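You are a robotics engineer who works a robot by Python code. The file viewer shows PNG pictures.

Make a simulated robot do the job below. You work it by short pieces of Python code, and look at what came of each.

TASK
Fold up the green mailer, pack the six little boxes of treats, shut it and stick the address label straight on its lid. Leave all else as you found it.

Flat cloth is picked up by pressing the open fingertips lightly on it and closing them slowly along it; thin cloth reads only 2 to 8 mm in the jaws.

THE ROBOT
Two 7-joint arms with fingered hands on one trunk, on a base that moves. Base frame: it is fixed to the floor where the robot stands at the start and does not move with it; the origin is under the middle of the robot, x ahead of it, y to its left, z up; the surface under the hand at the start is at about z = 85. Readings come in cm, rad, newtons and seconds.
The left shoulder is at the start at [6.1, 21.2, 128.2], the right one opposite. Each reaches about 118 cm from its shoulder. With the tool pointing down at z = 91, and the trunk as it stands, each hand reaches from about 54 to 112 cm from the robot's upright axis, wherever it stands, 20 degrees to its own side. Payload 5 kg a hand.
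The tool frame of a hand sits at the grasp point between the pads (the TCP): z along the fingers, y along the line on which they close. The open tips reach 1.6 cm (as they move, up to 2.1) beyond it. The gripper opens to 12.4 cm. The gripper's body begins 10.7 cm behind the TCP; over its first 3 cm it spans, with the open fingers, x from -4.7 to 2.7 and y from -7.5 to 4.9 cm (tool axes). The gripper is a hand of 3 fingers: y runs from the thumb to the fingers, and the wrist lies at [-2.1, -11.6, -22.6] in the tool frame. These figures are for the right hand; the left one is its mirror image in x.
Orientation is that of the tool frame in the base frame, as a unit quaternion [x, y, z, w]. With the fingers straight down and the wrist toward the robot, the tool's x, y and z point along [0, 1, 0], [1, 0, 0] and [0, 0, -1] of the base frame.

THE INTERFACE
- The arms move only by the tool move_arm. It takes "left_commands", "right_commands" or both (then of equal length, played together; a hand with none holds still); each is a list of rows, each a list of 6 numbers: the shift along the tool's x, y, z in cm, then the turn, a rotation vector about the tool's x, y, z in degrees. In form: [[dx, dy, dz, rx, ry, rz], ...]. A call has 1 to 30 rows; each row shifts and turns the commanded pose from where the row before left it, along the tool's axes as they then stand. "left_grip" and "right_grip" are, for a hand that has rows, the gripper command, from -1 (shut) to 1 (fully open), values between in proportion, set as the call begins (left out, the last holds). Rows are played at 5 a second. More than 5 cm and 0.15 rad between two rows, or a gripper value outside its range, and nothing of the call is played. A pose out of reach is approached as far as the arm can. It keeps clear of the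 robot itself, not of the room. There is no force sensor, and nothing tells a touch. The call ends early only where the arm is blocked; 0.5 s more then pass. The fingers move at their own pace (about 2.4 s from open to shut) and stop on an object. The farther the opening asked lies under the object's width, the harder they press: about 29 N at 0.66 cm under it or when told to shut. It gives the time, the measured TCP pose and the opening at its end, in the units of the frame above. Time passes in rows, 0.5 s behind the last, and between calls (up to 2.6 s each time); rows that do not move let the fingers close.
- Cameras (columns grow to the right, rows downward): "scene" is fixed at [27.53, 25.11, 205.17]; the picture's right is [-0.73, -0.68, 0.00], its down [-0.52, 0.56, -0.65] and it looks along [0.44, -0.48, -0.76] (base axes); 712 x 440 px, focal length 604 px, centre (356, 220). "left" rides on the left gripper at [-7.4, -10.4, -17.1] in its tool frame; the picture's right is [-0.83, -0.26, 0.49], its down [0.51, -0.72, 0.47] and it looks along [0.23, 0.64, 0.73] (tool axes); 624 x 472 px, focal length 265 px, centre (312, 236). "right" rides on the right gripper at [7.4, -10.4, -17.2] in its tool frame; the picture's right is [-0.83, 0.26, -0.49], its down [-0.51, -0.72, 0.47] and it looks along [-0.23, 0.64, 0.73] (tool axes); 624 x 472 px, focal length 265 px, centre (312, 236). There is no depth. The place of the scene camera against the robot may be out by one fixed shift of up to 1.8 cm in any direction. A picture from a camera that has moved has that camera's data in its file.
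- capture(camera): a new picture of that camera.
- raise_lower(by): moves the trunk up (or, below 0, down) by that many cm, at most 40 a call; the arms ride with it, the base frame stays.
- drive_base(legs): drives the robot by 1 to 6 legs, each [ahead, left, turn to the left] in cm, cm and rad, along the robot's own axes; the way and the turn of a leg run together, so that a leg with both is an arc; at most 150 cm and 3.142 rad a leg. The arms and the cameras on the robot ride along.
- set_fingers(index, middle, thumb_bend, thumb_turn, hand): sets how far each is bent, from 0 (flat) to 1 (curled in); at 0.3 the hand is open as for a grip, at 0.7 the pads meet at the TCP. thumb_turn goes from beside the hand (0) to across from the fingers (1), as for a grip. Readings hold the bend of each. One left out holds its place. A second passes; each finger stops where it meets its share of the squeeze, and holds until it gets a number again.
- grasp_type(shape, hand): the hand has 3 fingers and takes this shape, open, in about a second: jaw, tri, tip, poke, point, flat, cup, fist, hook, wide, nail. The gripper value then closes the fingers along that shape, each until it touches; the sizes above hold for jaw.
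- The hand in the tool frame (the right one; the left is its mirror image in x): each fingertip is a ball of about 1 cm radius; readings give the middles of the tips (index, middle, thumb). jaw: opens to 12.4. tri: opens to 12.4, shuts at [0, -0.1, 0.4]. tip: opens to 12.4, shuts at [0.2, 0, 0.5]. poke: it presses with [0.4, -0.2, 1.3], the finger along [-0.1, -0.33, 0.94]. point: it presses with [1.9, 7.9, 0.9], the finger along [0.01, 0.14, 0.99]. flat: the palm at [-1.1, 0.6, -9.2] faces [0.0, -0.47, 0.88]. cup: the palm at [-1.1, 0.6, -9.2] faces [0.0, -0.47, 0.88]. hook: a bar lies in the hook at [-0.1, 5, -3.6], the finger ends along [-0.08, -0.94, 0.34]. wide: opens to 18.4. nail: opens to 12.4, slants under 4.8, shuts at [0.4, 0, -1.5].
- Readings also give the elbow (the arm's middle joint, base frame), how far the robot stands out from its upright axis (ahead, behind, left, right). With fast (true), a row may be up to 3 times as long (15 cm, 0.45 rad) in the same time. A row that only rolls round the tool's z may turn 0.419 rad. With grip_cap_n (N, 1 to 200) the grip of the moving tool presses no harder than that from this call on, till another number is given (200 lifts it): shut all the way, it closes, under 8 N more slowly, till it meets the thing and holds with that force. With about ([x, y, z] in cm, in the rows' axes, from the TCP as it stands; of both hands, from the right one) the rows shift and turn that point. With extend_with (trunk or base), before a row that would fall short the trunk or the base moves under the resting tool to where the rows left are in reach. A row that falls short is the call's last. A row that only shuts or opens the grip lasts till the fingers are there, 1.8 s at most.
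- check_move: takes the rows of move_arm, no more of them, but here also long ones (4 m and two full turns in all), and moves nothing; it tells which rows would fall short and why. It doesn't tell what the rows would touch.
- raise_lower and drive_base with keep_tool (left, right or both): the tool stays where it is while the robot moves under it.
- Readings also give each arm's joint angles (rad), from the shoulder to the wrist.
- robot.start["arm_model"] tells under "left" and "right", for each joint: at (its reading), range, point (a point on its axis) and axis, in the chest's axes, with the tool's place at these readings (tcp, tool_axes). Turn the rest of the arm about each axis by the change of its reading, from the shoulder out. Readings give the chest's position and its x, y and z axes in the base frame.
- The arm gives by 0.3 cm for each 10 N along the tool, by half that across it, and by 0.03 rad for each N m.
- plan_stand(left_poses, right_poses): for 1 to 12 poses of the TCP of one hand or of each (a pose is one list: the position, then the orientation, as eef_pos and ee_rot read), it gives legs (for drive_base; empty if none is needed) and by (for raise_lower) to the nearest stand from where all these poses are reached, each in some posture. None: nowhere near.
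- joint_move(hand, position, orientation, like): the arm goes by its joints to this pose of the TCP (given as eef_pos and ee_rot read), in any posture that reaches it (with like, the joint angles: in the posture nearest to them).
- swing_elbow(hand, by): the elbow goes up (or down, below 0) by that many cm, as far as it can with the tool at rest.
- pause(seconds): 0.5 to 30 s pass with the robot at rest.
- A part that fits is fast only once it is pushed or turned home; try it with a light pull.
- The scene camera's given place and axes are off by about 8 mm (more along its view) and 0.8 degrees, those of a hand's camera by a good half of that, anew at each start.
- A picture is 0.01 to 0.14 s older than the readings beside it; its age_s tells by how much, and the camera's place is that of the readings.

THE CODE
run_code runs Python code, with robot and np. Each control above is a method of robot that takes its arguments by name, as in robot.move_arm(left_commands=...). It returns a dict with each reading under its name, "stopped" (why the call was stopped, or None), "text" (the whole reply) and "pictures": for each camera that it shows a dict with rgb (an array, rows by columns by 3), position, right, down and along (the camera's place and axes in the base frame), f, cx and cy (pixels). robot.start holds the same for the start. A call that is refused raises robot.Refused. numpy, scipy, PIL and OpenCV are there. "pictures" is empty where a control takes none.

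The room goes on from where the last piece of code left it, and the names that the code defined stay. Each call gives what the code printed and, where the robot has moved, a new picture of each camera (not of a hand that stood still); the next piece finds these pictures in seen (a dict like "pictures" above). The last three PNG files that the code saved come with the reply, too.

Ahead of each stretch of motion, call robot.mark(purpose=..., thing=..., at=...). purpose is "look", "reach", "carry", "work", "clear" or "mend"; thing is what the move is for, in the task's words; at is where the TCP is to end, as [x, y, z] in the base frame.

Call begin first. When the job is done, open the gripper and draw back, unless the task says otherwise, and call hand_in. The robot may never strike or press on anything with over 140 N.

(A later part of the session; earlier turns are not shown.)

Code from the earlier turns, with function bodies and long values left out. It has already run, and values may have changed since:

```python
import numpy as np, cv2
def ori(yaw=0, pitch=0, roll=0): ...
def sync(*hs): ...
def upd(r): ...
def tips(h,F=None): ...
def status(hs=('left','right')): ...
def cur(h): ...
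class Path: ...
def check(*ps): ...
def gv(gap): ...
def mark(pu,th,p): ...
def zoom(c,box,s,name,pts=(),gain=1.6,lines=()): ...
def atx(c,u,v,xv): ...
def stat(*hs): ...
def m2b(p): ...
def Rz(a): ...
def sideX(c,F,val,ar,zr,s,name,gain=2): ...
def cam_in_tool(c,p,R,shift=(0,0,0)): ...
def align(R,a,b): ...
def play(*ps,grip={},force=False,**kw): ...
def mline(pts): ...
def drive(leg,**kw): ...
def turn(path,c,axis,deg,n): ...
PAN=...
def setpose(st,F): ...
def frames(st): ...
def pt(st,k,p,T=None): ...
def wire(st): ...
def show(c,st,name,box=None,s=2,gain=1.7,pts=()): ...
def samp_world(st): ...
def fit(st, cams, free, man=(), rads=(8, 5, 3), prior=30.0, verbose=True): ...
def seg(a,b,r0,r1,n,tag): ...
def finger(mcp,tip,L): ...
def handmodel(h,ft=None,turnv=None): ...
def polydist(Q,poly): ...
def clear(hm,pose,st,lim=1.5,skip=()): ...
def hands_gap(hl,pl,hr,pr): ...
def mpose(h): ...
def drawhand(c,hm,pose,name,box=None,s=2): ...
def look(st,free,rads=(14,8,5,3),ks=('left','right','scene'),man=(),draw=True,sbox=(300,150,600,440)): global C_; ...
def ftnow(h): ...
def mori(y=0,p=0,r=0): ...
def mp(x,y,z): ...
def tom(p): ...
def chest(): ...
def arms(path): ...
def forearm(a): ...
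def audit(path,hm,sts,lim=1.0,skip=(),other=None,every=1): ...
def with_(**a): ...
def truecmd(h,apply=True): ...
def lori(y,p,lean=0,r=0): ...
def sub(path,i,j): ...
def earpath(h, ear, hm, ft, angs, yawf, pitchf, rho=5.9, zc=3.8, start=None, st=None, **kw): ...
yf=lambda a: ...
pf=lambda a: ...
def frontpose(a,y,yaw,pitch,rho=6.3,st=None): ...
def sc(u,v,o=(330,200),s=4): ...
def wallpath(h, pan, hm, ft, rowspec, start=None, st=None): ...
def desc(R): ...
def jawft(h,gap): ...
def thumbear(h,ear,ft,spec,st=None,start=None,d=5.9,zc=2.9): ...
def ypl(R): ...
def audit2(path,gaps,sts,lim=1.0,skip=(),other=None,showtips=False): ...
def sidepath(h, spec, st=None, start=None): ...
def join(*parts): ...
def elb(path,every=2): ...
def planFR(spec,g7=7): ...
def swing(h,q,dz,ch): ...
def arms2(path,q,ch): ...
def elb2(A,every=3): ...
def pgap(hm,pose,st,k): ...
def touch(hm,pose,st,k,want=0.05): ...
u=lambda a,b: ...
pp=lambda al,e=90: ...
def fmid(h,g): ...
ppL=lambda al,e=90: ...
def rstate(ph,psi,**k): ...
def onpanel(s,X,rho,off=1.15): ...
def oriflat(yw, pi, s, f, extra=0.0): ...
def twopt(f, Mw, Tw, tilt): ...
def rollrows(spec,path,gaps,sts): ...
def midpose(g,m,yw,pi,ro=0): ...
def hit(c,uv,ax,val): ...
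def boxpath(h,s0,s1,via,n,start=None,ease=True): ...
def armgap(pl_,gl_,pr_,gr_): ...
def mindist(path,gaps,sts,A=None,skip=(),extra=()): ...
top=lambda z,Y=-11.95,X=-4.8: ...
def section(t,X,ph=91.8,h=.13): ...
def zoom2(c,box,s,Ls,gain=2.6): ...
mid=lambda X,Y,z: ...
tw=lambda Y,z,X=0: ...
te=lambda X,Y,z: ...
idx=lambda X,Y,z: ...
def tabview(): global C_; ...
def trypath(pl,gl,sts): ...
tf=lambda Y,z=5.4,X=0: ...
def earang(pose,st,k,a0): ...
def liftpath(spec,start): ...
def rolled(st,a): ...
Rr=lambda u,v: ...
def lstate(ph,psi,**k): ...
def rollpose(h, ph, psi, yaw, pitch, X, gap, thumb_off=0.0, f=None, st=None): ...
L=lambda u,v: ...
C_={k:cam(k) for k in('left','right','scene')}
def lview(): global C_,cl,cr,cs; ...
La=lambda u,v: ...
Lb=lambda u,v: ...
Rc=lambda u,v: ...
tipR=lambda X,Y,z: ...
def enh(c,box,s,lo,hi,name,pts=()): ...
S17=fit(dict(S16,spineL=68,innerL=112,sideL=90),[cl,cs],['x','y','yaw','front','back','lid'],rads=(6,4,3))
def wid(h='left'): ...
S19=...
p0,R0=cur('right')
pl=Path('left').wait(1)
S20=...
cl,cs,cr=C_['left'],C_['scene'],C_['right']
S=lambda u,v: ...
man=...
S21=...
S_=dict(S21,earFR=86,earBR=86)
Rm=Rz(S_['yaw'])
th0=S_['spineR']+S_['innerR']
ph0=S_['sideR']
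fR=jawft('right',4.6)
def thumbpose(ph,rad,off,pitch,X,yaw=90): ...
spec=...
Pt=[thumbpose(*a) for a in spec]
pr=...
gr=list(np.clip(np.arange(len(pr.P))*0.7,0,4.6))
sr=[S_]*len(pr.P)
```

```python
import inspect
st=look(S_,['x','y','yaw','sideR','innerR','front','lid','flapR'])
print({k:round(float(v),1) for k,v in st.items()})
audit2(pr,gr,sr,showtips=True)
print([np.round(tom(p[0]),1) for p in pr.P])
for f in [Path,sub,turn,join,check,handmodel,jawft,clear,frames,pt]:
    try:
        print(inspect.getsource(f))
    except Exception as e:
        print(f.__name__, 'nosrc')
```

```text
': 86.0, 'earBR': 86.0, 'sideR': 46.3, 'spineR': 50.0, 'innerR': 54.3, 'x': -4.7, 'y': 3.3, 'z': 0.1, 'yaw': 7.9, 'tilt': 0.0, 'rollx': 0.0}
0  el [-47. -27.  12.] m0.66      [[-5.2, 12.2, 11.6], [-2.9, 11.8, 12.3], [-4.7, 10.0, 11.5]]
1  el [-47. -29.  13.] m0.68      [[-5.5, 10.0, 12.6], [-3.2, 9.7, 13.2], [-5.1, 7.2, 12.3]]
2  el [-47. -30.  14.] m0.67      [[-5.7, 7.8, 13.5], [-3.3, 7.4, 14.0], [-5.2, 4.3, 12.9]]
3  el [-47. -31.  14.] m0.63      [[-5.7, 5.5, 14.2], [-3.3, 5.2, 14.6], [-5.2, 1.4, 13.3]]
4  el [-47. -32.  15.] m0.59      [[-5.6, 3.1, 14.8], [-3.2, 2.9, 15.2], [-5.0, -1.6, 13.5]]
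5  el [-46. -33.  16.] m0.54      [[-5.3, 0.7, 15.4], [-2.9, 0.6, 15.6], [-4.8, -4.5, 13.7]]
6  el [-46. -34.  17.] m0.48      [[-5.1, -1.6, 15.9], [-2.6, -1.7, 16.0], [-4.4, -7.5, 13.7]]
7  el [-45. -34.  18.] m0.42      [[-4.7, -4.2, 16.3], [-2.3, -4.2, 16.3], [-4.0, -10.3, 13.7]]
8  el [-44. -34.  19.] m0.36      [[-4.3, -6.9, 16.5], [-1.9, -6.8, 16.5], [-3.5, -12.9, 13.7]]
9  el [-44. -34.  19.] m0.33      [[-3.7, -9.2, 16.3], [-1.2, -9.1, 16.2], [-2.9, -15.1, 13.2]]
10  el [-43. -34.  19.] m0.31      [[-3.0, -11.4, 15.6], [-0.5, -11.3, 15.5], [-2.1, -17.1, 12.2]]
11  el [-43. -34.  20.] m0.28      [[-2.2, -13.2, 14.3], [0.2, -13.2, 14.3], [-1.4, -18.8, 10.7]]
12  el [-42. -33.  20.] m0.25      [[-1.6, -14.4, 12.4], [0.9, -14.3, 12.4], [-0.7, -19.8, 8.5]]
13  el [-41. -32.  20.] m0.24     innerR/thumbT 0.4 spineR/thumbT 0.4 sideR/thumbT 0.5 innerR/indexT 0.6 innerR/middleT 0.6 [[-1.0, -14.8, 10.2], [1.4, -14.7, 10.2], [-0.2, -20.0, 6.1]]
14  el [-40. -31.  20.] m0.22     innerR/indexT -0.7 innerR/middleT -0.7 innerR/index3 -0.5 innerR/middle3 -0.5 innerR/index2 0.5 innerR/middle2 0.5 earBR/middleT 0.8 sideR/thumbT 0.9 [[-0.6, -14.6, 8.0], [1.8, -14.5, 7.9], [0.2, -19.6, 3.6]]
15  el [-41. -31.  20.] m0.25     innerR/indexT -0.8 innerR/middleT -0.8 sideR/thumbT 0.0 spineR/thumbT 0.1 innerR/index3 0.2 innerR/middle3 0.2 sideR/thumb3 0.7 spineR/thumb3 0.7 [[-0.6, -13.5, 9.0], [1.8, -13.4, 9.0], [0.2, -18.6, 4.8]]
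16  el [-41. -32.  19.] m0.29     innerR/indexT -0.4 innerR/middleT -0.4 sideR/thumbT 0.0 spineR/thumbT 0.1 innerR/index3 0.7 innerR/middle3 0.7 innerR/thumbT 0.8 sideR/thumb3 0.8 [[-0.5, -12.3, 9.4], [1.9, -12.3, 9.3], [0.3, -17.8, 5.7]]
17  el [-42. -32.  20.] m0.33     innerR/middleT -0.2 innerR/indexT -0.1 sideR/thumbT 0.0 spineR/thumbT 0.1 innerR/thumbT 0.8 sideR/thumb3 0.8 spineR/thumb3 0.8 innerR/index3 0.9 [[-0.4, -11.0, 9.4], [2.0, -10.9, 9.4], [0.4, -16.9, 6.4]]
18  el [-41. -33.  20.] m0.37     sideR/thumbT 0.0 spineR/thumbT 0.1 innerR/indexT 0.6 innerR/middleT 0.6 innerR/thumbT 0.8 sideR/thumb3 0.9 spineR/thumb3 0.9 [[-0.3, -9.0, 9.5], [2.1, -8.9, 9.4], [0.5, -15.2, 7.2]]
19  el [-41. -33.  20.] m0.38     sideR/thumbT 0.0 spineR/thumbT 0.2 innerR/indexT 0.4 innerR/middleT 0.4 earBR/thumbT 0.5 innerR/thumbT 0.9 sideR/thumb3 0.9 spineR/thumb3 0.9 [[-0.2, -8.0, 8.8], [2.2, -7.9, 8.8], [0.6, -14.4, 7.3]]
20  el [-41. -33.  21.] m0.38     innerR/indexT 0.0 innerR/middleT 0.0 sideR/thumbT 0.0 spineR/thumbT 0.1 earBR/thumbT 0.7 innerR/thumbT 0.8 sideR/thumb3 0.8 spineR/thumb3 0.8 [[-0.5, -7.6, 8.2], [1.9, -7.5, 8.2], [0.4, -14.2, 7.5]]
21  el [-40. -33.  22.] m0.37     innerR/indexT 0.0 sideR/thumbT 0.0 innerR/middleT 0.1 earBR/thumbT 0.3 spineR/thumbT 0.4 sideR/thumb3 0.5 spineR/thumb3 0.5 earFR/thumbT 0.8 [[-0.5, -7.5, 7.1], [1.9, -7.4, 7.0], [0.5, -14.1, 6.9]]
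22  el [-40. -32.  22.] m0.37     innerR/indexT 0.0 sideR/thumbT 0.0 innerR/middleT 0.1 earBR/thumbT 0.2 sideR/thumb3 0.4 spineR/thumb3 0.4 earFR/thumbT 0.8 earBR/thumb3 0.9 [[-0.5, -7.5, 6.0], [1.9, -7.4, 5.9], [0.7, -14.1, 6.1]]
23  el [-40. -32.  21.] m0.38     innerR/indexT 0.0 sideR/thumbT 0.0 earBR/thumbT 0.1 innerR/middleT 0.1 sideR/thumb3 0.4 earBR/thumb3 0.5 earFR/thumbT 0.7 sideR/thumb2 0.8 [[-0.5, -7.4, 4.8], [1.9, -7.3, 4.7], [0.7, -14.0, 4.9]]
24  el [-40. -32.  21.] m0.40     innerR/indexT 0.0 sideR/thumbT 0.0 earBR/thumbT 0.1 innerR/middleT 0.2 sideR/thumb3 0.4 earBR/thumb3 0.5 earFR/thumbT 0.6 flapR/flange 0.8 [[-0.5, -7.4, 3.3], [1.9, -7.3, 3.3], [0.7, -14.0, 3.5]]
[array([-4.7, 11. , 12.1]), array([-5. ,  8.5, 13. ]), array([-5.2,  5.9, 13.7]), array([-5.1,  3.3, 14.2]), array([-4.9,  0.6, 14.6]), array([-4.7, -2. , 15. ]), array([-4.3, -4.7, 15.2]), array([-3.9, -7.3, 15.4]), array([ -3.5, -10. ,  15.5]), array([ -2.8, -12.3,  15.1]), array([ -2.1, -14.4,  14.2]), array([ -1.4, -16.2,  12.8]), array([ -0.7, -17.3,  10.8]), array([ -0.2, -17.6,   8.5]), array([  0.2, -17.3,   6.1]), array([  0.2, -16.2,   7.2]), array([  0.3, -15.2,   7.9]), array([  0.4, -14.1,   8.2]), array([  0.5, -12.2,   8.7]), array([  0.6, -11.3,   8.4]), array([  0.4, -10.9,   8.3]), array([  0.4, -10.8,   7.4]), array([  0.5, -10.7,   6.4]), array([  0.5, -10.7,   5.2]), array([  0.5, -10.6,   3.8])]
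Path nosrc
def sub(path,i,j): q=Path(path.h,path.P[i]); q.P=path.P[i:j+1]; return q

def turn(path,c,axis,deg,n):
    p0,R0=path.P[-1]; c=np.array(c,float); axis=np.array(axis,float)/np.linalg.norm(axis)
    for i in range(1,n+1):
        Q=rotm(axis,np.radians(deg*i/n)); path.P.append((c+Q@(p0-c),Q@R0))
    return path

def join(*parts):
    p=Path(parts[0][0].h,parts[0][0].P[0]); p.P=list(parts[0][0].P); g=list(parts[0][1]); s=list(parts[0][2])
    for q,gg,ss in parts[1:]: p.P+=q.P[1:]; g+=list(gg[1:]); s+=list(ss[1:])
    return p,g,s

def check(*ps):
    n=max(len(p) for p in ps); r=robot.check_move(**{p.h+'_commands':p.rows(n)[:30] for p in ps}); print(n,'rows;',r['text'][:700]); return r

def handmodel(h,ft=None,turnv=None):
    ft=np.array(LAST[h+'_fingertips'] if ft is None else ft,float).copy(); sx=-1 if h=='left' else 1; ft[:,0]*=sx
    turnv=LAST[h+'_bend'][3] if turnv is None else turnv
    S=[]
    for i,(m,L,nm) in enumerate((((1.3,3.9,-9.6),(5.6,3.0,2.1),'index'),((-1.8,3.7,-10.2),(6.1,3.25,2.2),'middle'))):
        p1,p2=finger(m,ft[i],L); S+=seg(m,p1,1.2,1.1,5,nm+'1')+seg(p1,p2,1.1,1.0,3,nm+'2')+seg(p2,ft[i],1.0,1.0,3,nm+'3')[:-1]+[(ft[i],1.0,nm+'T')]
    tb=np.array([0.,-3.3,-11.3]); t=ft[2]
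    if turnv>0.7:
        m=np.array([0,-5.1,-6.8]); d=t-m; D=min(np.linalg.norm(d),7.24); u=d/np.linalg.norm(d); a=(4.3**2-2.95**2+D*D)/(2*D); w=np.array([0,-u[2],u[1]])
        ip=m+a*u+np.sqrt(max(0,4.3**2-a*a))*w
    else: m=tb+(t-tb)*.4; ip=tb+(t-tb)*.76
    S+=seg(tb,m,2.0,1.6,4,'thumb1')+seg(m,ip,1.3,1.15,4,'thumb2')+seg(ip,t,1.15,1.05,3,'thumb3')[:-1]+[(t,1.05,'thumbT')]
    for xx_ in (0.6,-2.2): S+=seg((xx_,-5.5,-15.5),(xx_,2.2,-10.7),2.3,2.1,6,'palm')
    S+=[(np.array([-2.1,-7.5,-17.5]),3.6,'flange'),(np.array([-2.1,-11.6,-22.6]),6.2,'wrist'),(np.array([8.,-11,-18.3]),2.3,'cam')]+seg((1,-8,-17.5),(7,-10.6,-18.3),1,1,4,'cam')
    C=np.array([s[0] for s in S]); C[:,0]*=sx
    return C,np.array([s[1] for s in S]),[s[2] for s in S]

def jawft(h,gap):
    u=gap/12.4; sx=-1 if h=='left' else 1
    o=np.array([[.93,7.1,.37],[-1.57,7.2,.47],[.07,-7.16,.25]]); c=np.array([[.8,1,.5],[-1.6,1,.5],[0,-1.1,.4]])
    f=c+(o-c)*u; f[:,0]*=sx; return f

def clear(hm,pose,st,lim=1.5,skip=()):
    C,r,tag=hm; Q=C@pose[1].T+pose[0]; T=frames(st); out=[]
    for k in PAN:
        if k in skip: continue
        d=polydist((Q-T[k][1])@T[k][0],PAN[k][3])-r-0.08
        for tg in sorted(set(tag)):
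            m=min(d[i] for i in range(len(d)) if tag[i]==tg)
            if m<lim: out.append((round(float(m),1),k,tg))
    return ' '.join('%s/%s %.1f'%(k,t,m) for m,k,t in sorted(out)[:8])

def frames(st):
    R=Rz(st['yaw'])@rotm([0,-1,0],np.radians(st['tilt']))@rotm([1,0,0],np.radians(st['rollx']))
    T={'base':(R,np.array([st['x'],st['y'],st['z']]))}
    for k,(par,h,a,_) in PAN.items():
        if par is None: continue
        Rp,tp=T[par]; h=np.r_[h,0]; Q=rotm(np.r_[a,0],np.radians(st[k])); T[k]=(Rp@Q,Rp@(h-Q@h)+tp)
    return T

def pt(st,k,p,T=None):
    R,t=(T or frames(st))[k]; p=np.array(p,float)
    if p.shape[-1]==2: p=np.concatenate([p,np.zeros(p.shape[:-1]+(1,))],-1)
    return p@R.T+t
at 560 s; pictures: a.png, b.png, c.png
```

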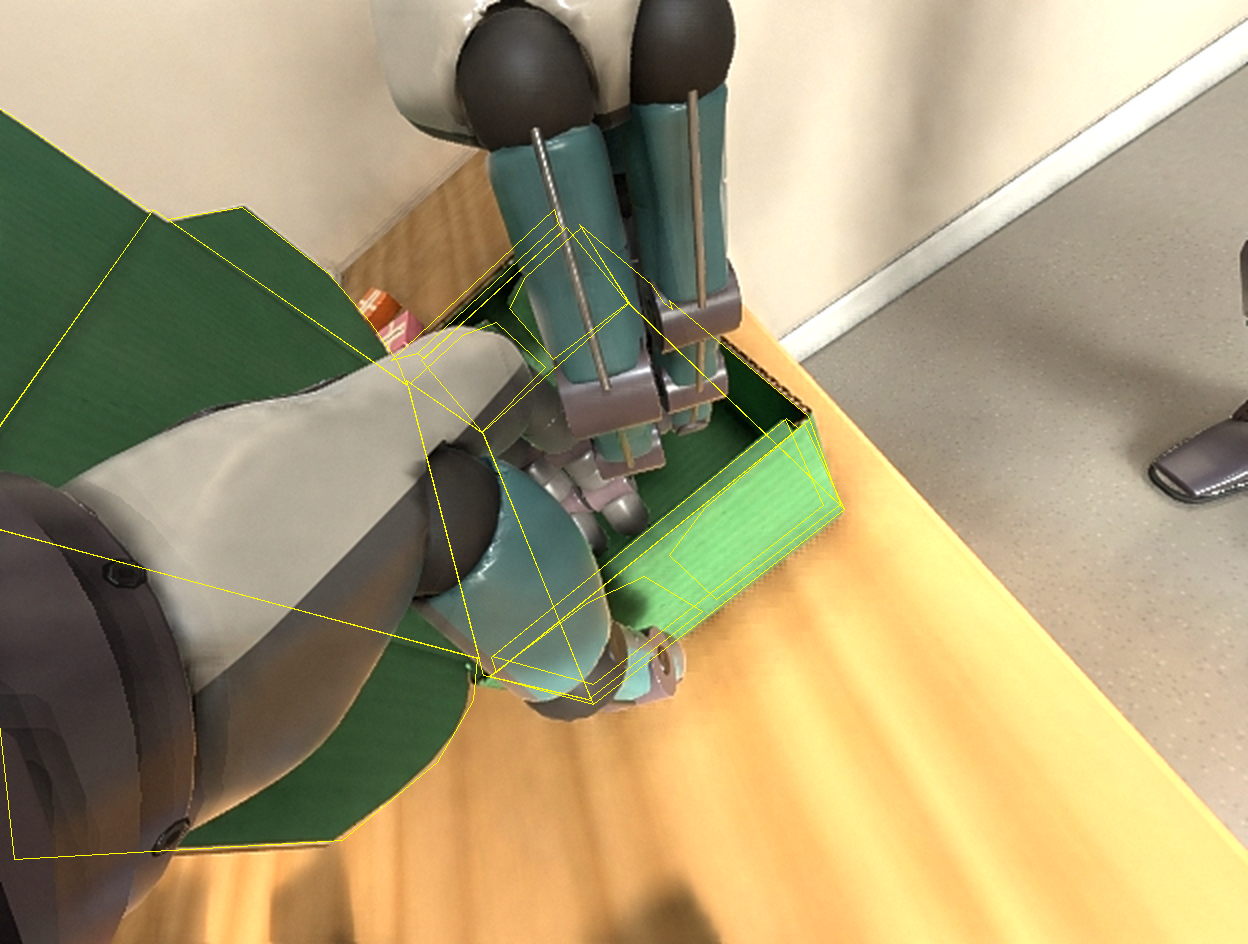

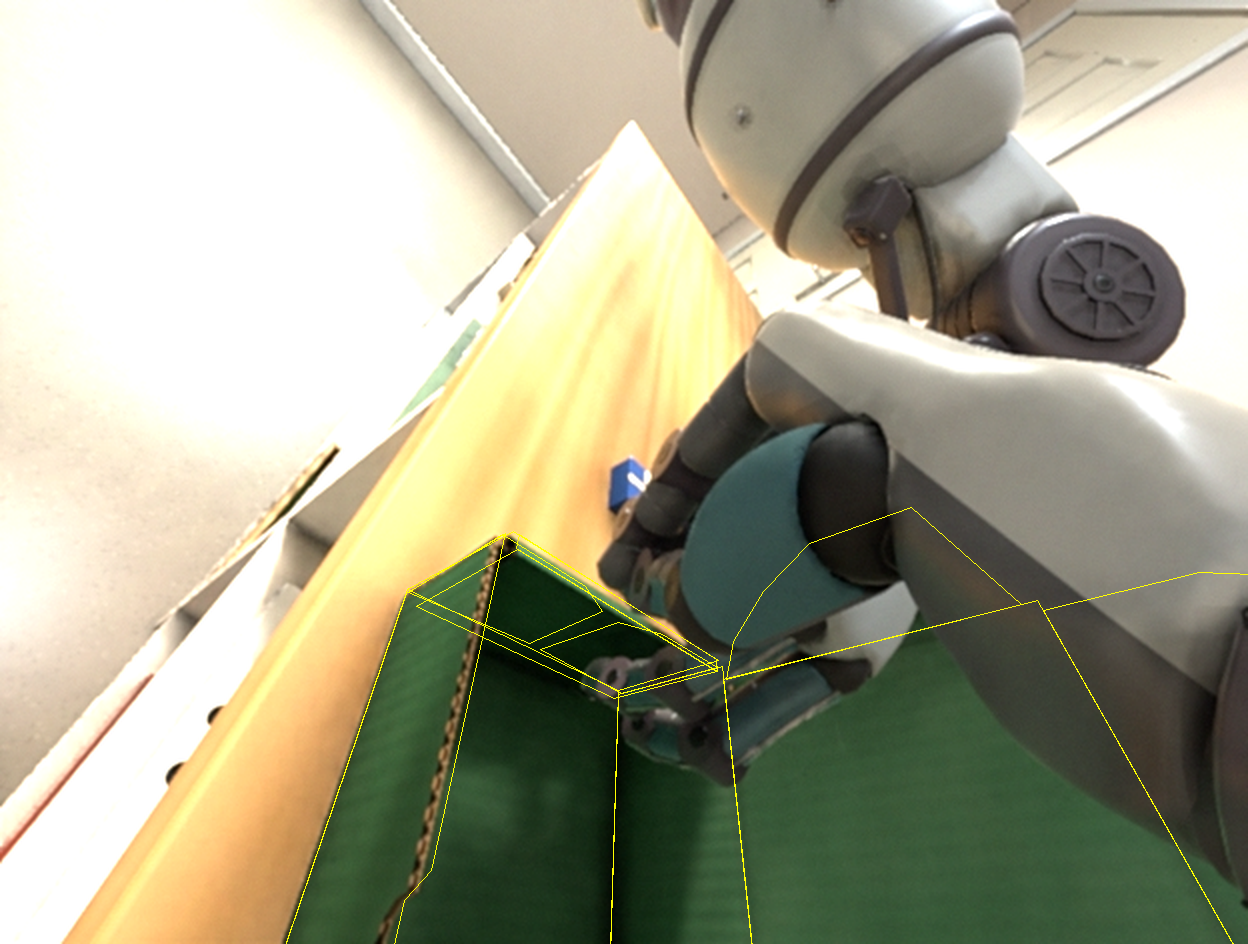

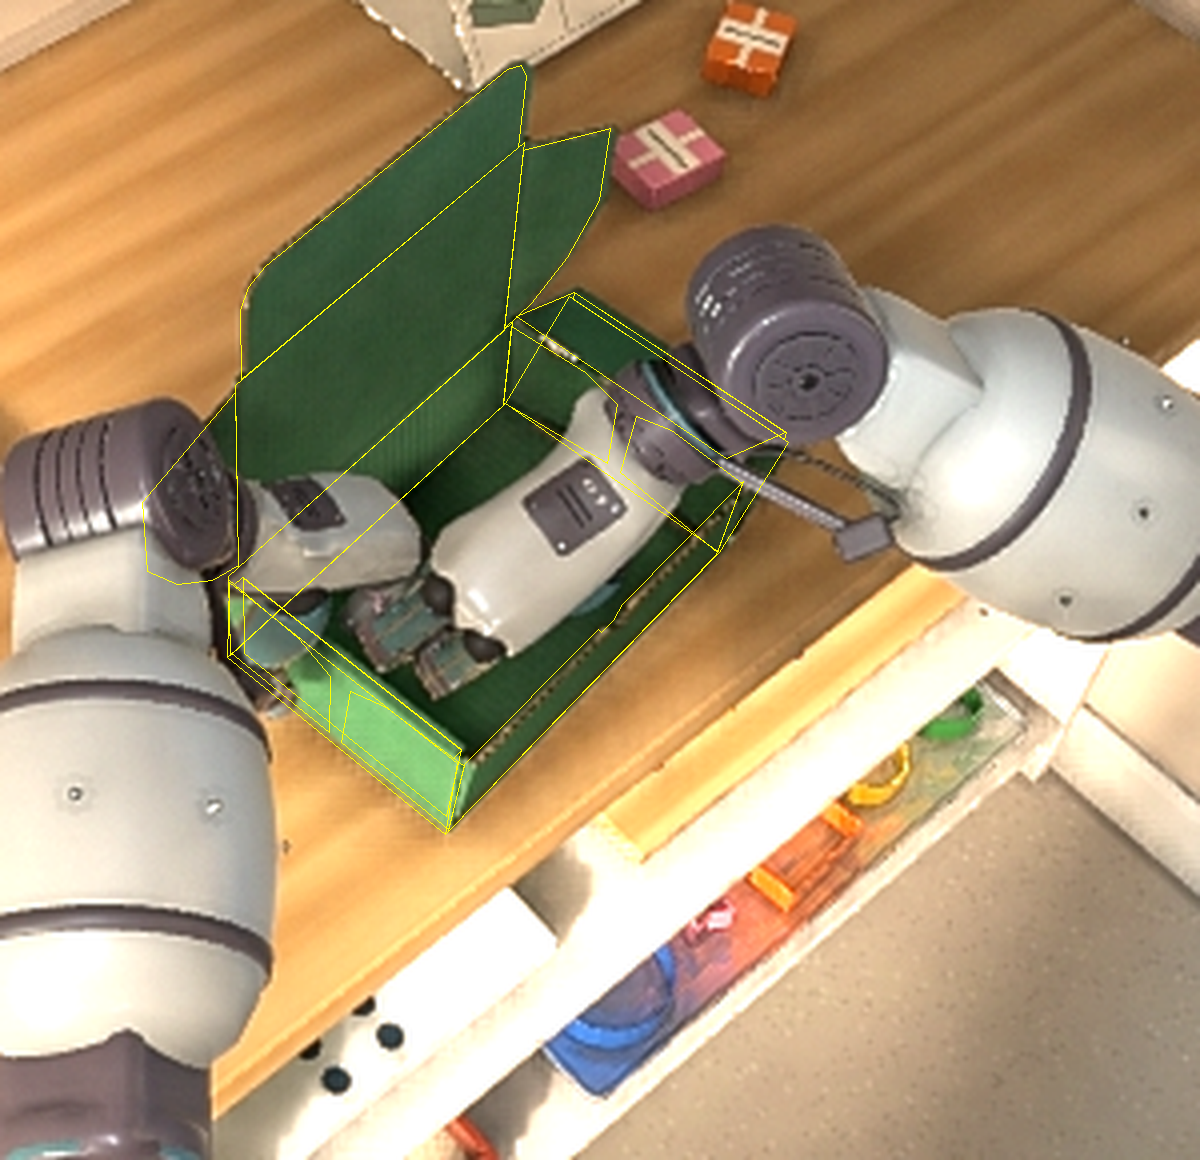

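```python
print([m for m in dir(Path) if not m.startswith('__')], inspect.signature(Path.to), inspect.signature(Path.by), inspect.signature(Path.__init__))
for k,v in PAN.items(): print(k,v[0],v[1],v[2],np.round(v[3],1).tolist())
for h in('left','right'):
    p,R=cur(h); print(h,tom(p).round(2),(Rz(S_['yaw']).T@R).round(2),tom(tips(h)).round(2))
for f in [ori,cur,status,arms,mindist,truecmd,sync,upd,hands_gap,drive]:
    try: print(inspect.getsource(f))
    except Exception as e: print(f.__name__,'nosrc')
print(gr)
print([ (round(s['sideR']),round(s['spineR']+s['innerR'])) for s in sr])
```

```text
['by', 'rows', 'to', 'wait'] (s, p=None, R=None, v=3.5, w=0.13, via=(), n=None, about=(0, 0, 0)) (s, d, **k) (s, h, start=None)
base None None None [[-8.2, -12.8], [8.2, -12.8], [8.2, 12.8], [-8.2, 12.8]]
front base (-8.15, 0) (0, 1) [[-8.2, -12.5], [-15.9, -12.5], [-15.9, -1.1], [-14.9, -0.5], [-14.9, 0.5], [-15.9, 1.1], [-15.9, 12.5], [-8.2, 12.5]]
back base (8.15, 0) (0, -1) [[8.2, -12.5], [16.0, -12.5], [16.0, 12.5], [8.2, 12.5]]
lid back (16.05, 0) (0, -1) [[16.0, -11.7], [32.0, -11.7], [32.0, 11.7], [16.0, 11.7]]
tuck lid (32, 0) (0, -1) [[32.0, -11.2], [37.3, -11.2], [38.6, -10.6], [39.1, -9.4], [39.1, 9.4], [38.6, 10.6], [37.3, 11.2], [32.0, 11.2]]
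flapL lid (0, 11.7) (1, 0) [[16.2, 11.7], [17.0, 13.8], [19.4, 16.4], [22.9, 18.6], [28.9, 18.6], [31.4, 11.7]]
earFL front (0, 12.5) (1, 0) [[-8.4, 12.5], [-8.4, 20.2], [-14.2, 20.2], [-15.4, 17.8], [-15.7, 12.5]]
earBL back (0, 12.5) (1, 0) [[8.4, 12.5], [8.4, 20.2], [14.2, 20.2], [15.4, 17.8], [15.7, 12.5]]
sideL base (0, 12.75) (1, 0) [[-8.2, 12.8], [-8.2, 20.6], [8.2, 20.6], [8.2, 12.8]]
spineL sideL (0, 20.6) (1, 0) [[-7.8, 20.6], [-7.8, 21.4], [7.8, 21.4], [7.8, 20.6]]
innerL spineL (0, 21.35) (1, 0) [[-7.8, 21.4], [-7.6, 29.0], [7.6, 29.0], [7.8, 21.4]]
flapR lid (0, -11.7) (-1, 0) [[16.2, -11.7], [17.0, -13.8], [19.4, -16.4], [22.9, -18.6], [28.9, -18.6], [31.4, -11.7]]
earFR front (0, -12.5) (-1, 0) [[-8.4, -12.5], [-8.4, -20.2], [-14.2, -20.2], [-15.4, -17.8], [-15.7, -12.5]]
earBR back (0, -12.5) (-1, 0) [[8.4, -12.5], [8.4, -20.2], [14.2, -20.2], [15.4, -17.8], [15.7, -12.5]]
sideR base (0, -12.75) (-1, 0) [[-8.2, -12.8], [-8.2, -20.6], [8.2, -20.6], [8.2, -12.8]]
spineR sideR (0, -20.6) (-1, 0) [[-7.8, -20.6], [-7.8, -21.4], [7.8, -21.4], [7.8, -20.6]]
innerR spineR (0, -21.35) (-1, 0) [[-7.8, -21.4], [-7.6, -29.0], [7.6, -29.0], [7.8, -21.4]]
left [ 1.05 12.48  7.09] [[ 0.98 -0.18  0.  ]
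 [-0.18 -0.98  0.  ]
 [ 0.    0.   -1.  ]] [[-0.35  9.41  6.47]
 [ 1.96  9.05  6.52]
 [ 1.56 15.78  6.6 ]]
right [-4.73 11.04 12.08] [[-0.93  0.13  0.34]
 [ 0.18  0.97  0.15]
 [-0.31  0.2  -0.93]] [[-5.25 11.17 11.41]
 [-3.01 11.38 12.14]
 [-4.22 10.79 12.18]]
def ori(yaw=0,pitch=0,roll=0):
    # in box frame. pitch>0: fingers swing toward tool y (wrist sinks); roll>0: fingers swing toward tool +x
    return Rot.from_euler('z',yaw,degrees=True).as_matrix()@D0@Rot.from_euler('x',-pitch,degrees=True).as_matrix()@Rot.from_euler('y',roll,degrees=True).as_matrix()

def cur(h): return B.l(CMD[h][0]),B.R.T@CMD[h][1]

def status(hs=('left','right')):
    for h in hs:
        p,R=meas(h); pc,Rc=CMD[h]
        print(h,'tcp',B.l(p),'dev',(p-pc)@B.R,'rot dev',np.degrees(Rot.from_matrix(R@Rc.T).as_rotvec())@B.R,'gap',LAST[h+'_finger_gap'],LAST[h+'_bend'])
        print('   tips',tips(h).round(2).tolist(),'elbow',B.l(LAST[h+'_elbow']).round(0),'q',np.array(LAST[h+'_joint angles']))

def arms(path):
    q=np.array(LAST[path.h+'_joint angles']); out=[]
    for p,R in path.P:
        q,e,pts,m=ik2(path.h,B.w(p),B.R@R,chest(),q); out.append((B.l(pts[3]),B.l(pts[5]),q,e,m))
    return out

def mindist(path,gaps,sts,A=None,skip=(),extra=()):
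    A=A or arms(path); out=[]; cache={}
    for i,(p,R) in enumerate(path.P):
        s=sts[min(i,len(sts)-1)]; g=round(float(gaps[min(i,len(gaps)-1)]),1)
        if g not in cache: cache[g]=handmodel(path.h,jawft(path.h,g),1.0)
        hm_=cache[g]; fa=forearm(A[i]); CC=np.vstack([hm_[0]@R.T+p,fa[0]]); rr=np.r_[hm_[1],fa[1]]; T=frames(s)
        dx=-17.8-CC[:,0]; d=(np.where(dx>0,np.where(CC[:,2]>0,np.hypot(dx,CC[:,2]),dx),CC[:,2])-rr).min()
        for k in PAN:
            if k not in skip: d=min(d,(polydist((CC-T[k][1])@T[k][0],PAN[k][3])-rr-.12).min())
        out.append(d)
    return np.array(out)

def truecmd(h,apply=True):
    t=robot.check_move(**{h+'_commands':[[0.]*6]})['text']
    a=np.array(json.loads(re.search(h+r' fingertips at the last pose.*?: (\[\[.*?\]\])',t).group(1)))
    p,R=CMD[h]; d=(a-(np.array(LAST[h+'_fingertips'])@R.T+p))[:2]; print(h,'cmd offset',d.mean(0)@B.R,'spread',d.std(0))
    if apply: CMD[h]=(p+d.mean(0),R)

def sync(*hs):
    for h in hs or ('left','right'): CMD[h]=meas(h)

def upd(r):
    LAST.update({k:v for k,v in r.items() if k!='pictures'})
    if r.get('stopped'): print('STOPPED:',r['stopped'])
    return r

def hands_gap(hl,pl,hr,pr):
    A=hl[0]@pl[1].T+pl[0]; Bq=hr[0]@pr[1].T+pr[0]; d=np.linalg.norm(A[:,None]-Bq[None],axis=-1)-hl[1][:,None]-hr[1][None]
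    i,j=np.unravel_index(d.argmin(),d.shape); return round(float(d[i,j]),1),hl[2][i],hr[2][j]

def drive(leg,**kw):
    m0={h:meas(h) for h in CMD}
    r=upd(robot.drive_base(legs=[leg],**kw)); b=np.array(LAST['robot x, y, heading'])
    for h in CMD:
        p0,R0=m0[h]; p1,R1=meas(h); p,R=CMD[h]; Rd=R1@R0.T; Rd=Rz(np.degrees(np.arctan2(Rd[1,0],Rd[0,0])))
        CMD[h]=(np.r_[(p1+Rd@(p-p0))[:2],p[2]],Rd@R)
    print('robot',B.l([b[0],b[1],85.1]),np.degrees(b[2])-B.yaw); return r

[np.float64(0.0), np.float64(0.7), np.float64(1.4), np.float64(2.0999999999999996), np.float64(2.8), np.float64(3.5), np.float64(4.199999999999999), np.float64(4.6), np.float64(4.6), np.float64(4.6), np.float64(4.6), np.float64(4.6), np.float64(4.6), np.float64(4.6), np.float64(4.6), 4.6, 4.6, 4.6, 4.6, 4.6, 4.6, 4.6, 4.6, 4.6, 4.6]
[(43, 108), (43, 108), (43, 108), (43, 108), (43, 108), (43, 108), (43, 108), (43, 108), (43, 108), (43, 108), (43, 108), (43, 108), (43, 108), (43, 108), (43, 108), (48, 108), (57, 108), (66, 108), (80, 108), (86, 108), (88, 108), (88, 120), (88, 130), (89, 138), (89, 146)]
at 560 s; pictures: none, as the robot has not moved
```

```python
GL=10.5
Rl=mori(-93,-5); fl=jawft('left',GL)
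ptip=mp(0.6,6.0,0.95)
pL=ptip-Rl@fl[:2].mean(0)
print(tom(pL),tom(fl@Rl.T+pL))
pl=Path('left').wait(5).to(pL+[0,0,1.0],Rl,n=6).to(pL,Rl,n=2)
gl=[min(GL,4.5+0.8*i) for i in range(len(pl.P))]
audit2(pl,gl,[S_],lim=1.0)
pr1=sub(pr,0,13)
print(armgap(pl,gl,pr1,gr))
check(pl,pr1)
```

```text
[ 0.59 12.16  1.92] [[-0.64  6.1   1.  ]
 [ 1.84  5.9   0.9 ]
 [ 0.86 18.38  2.19]]
0  el [-39.  53.  25.] m0.67      
1  el [-39.  53.  25.] m0.67      
2  el [-39.  53.  25.] m0.67      
3  el [-39.  53.  25.] m0.67      
4  el [-39.  53.  25.] m0.67      
5  el [-39.  53.  25.] m0.67      
6  el [-39.  53.  25.] m0.69      
7  el [-39.  53.  25.] m0.70      
8  el [-39.  52.  25.] m0.71      
9  el [-39.  52.  24.] m0.72      
10  el [-39.  52.  24.] m0.73  tab middleT 1.7    
11  el [-39.  52.  24.] m0.74  tab middleT 0.9   base/middleT 0.7 base/indexT 0.8 
12  el [-39.  52.  24.] m0.75  tab middleT 0.4   base/middleT 0.2 base/indexT 0.3 
13  el [-40.  52.  24.] m0.75  tab middleT -0.1   base/middleT -0.3 base/indexT -0.2 base/middle3 0.7 base/index3 0.8 
[(1.8, 'palm', 'middle1'), (0.7, 'index1', 'middleT'), (0.3, 'index1', 'middleT'), (1.4, 'index1', 'middle2'), (3.2, 'index1', 'middle2'), (5.3, 'index1', 'middleT'), (7.5, 'index1', 'middleT'), (9.8, 'index1', 'middleT'), (12.3, 'middle1', 'middleT'), (14.4, 'middle1', 'middleT'), (16.2, 'middle1', 'middleT'), (17.5, 'middle1', 'middleT'), (18.1, 'middle1', 'middleT'), (18.1, 'middle1', 'middleT')]
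13 rows; every row is in reach
left fingertips at the last pose, as now bent (base frame): [[68.5, -33.4, 86.2], [70.9, -33.5, 86.2], [69.7, -27.0, 86.8]]
right fingertips at the last pose, as now bent (base frame): [[67.9, -59.9, 93.3], [70.2, -59.3, 93.5], [69.2, -60.2, 93.5]]
at 560 s; pictures: scene
```

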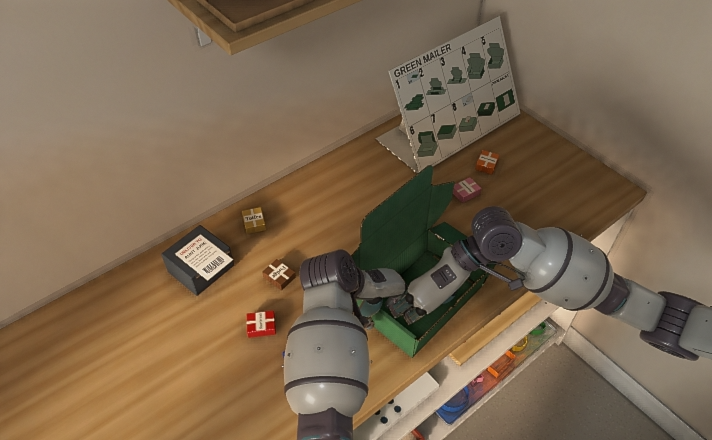

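```python
ex=Rz(S_['yaw'])[:,0]
for i,d in zip((1,2,3,4,5),(-0.7,-1.2,-1.2,-0.8,-0.3)):
    pr.P[i]=(pr.P[i][0]+d*ex,pr.P[i][1])
pr1=sub(pr,0,13)
pl=Path('left').wait(3).to(pL+[0,0,1.0],Rl,n=8).to(pL,Rl,n=2)
print(armgap(pl,gl,pr1,gr))
mark('reach','right side wall of the green mailer',pr1.P[-1][0])
r=play(pl,pr1,grip={'left':gv(GL),'right':gv(4.6)})
stat()
S_=look(S_,['x','y','yaw','sideR','innerR','front','lid','flapR']); Rm=Rz(S_['yaw'])
print({k:round(float(v),1) for k,v in S_.items()})
```

```text
[(1.8, 'palm', 'middle1'), (1.3, 'index1', 'middleT'), (1.4, 'index1', 'middleT'), (2.3, 'index1', 'middle2'), (3.7, 'index1', 'middle2'), (5.5, 'index1', 'middleT'), (7.6, 'index1', 'middleT'), (10.0, 'index1', 'middleT'), (12.5, 'middle1', 'middleT'), (14.5, 'middle1', 'middleT'), (16.2, 'middle1', 'middleT'), (17.5, 'middle1', 'middleT'), (18.1, 'middle1', 'middleT'), (18.1, 'middle1', 'middleT')]
left tcp [-5.61 15.44  2.12] dev [ 0.11 -0.01  0.2 ] rot dev [-1.15 -0.66 -0.12] gap 10.64 [0.36, 0.37, 0.35, 0.98]
   tips [[-5.86, 9.3, 1.2], [-3.59, 9.43, 1.21], [-6.16, 21.81, 2.22]] elbow [-40.  52.  24.] q [ 1.11  0.55 -0.99  1.47  1.38 -1.24 -0.83]
right tcp [ -2.4  -13.98   8.36] dev [ 0.09  0.15 -0.11] rot dev [-0.15 -0.2   0.27] gap 4.4 [0.55, 0.55, 0.56, 1.0]
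   tips [[-3.53, -11.34, 10.02], [-1.3, -10.98, 10.03], [-2.1, -16.4, 5.93]] elbow [-41. -32.  20.] q [ 0.99  0.45 -0.28  0.9   1.84 -1.78 -1.59]
194 pts, med res 0.39; x -4.71(0.0), y 3.47(0.0), yaw 7.88(0.1), sideR 68.37(1.5), innerR 55.72(2.2), front 87.53(0.3), lid 0.29(0.2), flapR 10.04(0.7)
{'front': 87.5, 'back': 88.0, 'lid': 0.3, 'tuck': 0.0, 'flapL': 0.0, 'earFL': 89.0, 'earBL': 89.0, 'sideL': 90.0, 'spineL': 90.0, 'innerL': 90.0, 'flapR': 10.0, 'earFR': 86.0, 'earBR': 86.0, 'sideR': 68.4, 'spineR': 50.0, 'innerR': 55.7, 'x': -4.7, 'y': 3.5, 'z': 0.1, 'yaw': 7.9, 'tilt': 0.0, 'rollx': 0.0}
at 564 s; pictures: scene, right, left, a.png, b.png, c.png
```

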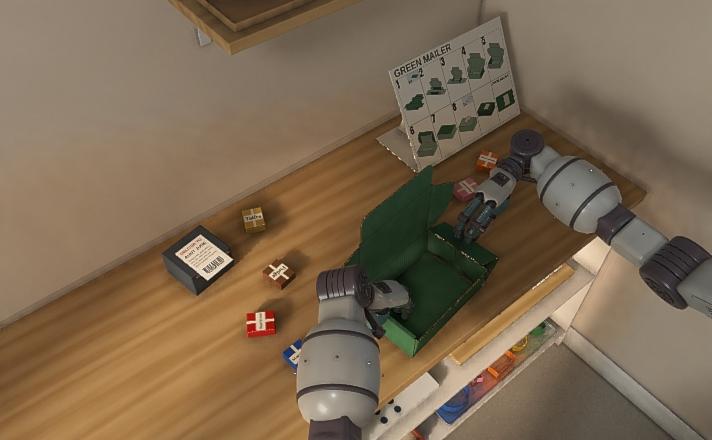

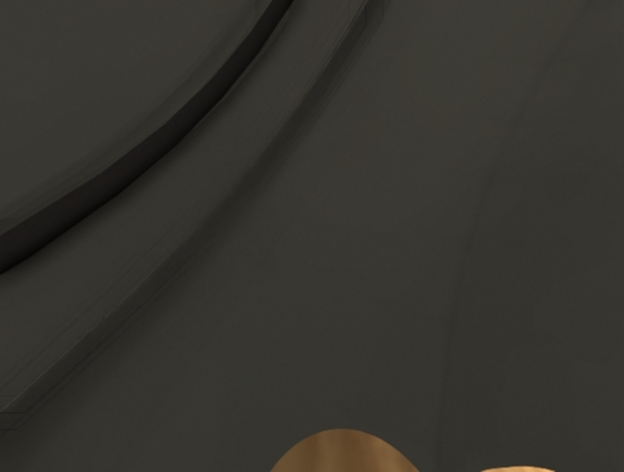

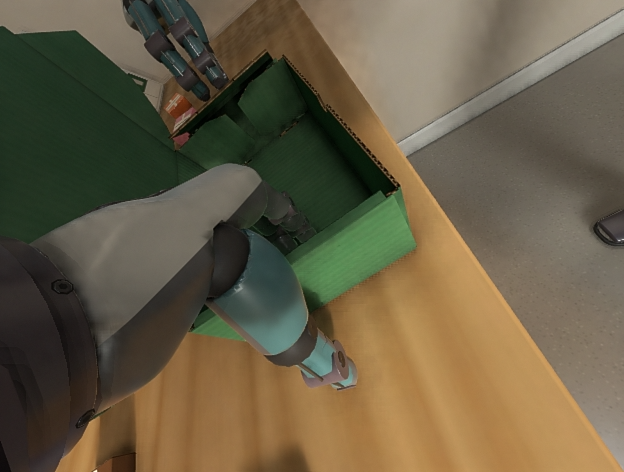

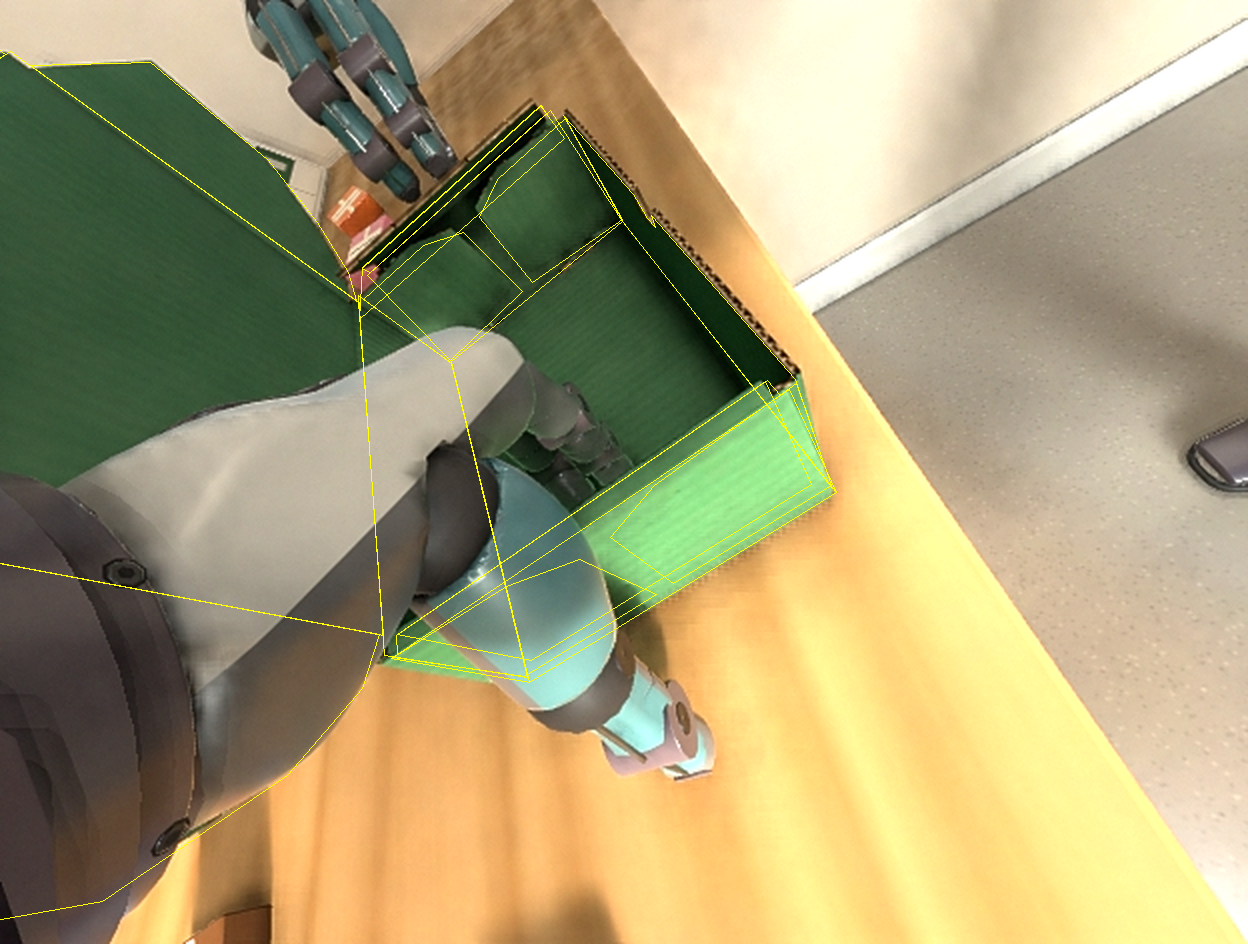

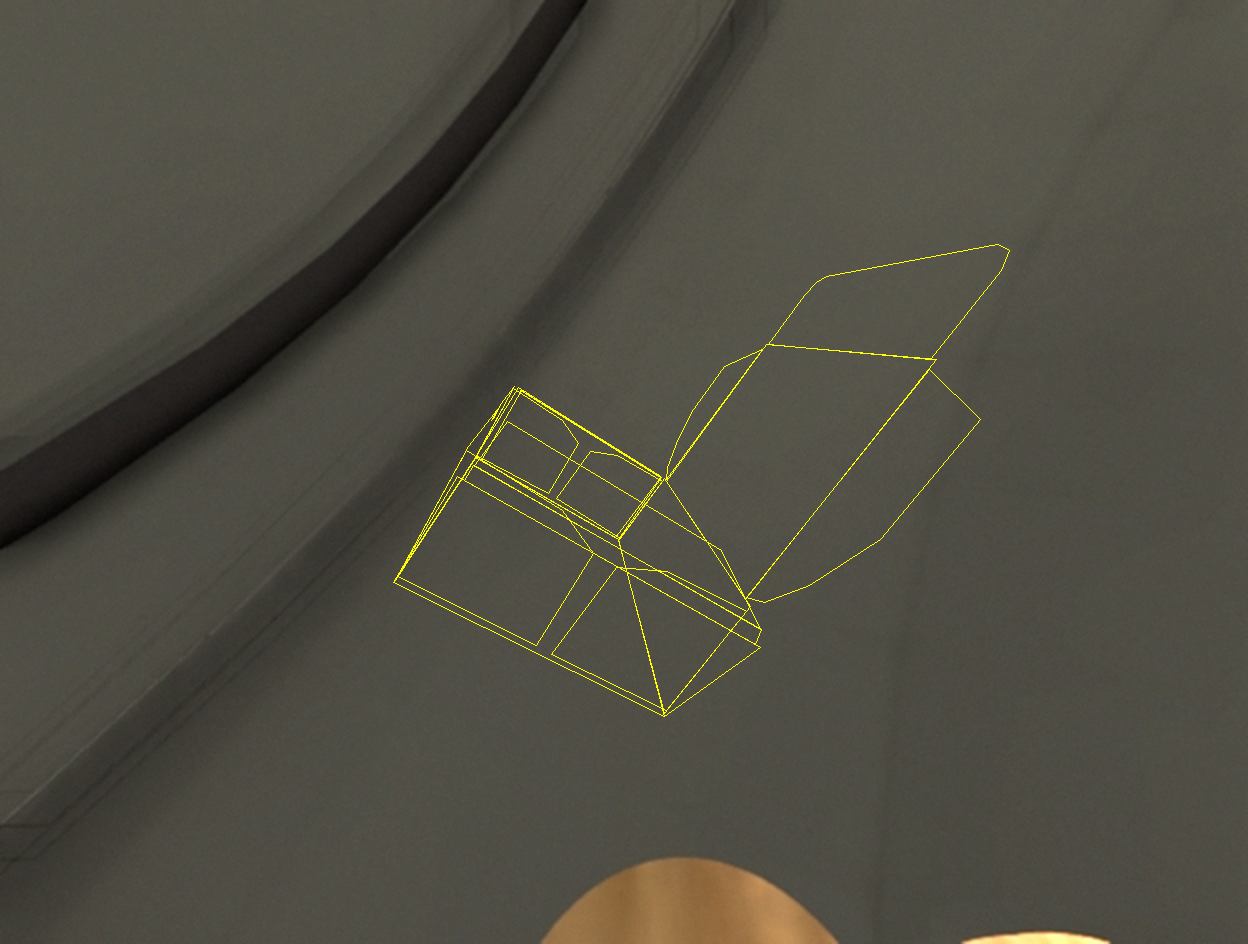

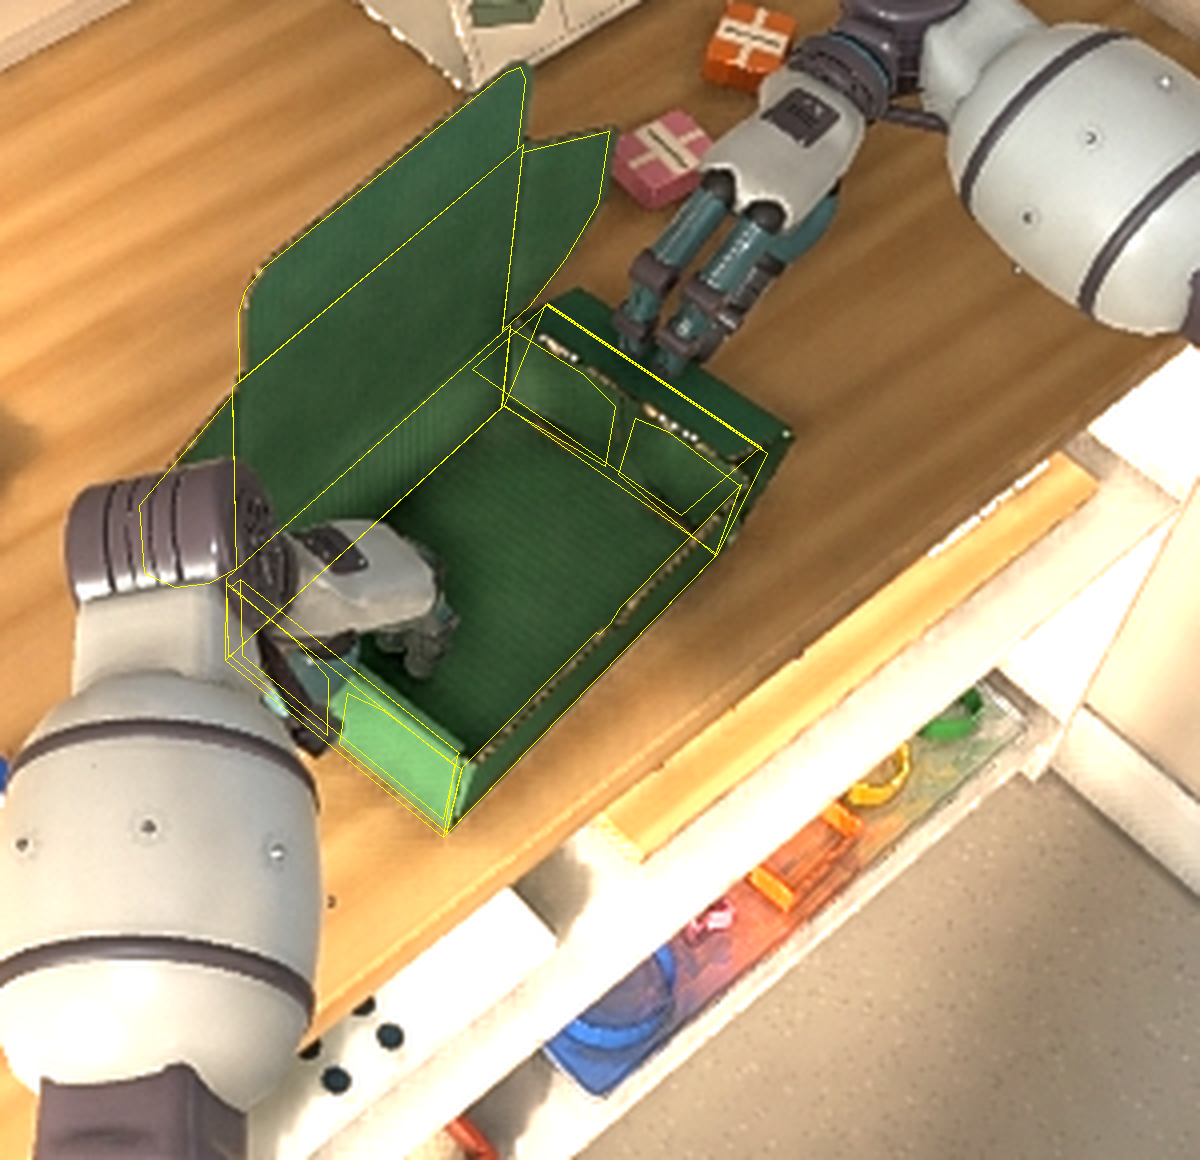

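```python
S_.update(sideR=45,spineR=50,innerR=56)
S_=fit(S_,[C_['left'],C_['scene']],['sideR','innerR','earFR','earBR','back'],rads=(4,3,2))
show(C_['left'],S_,'a.png',(150,30,330,200),6); show(C_['scene'],S_,'c.png',(400,200,520,300),8)
enh(C_['left'],(150,30,330,200),6,0,110,'b.png')
```

```text
173 pts, med res 0.34; sideR 34.66(8.3), innerR 53.45(6.0), earFR 84.75(4.8), earBR 51.28(10.2), back 88.00(0.1)
at 564 s; pictures: a.png, c.png, b.png
```

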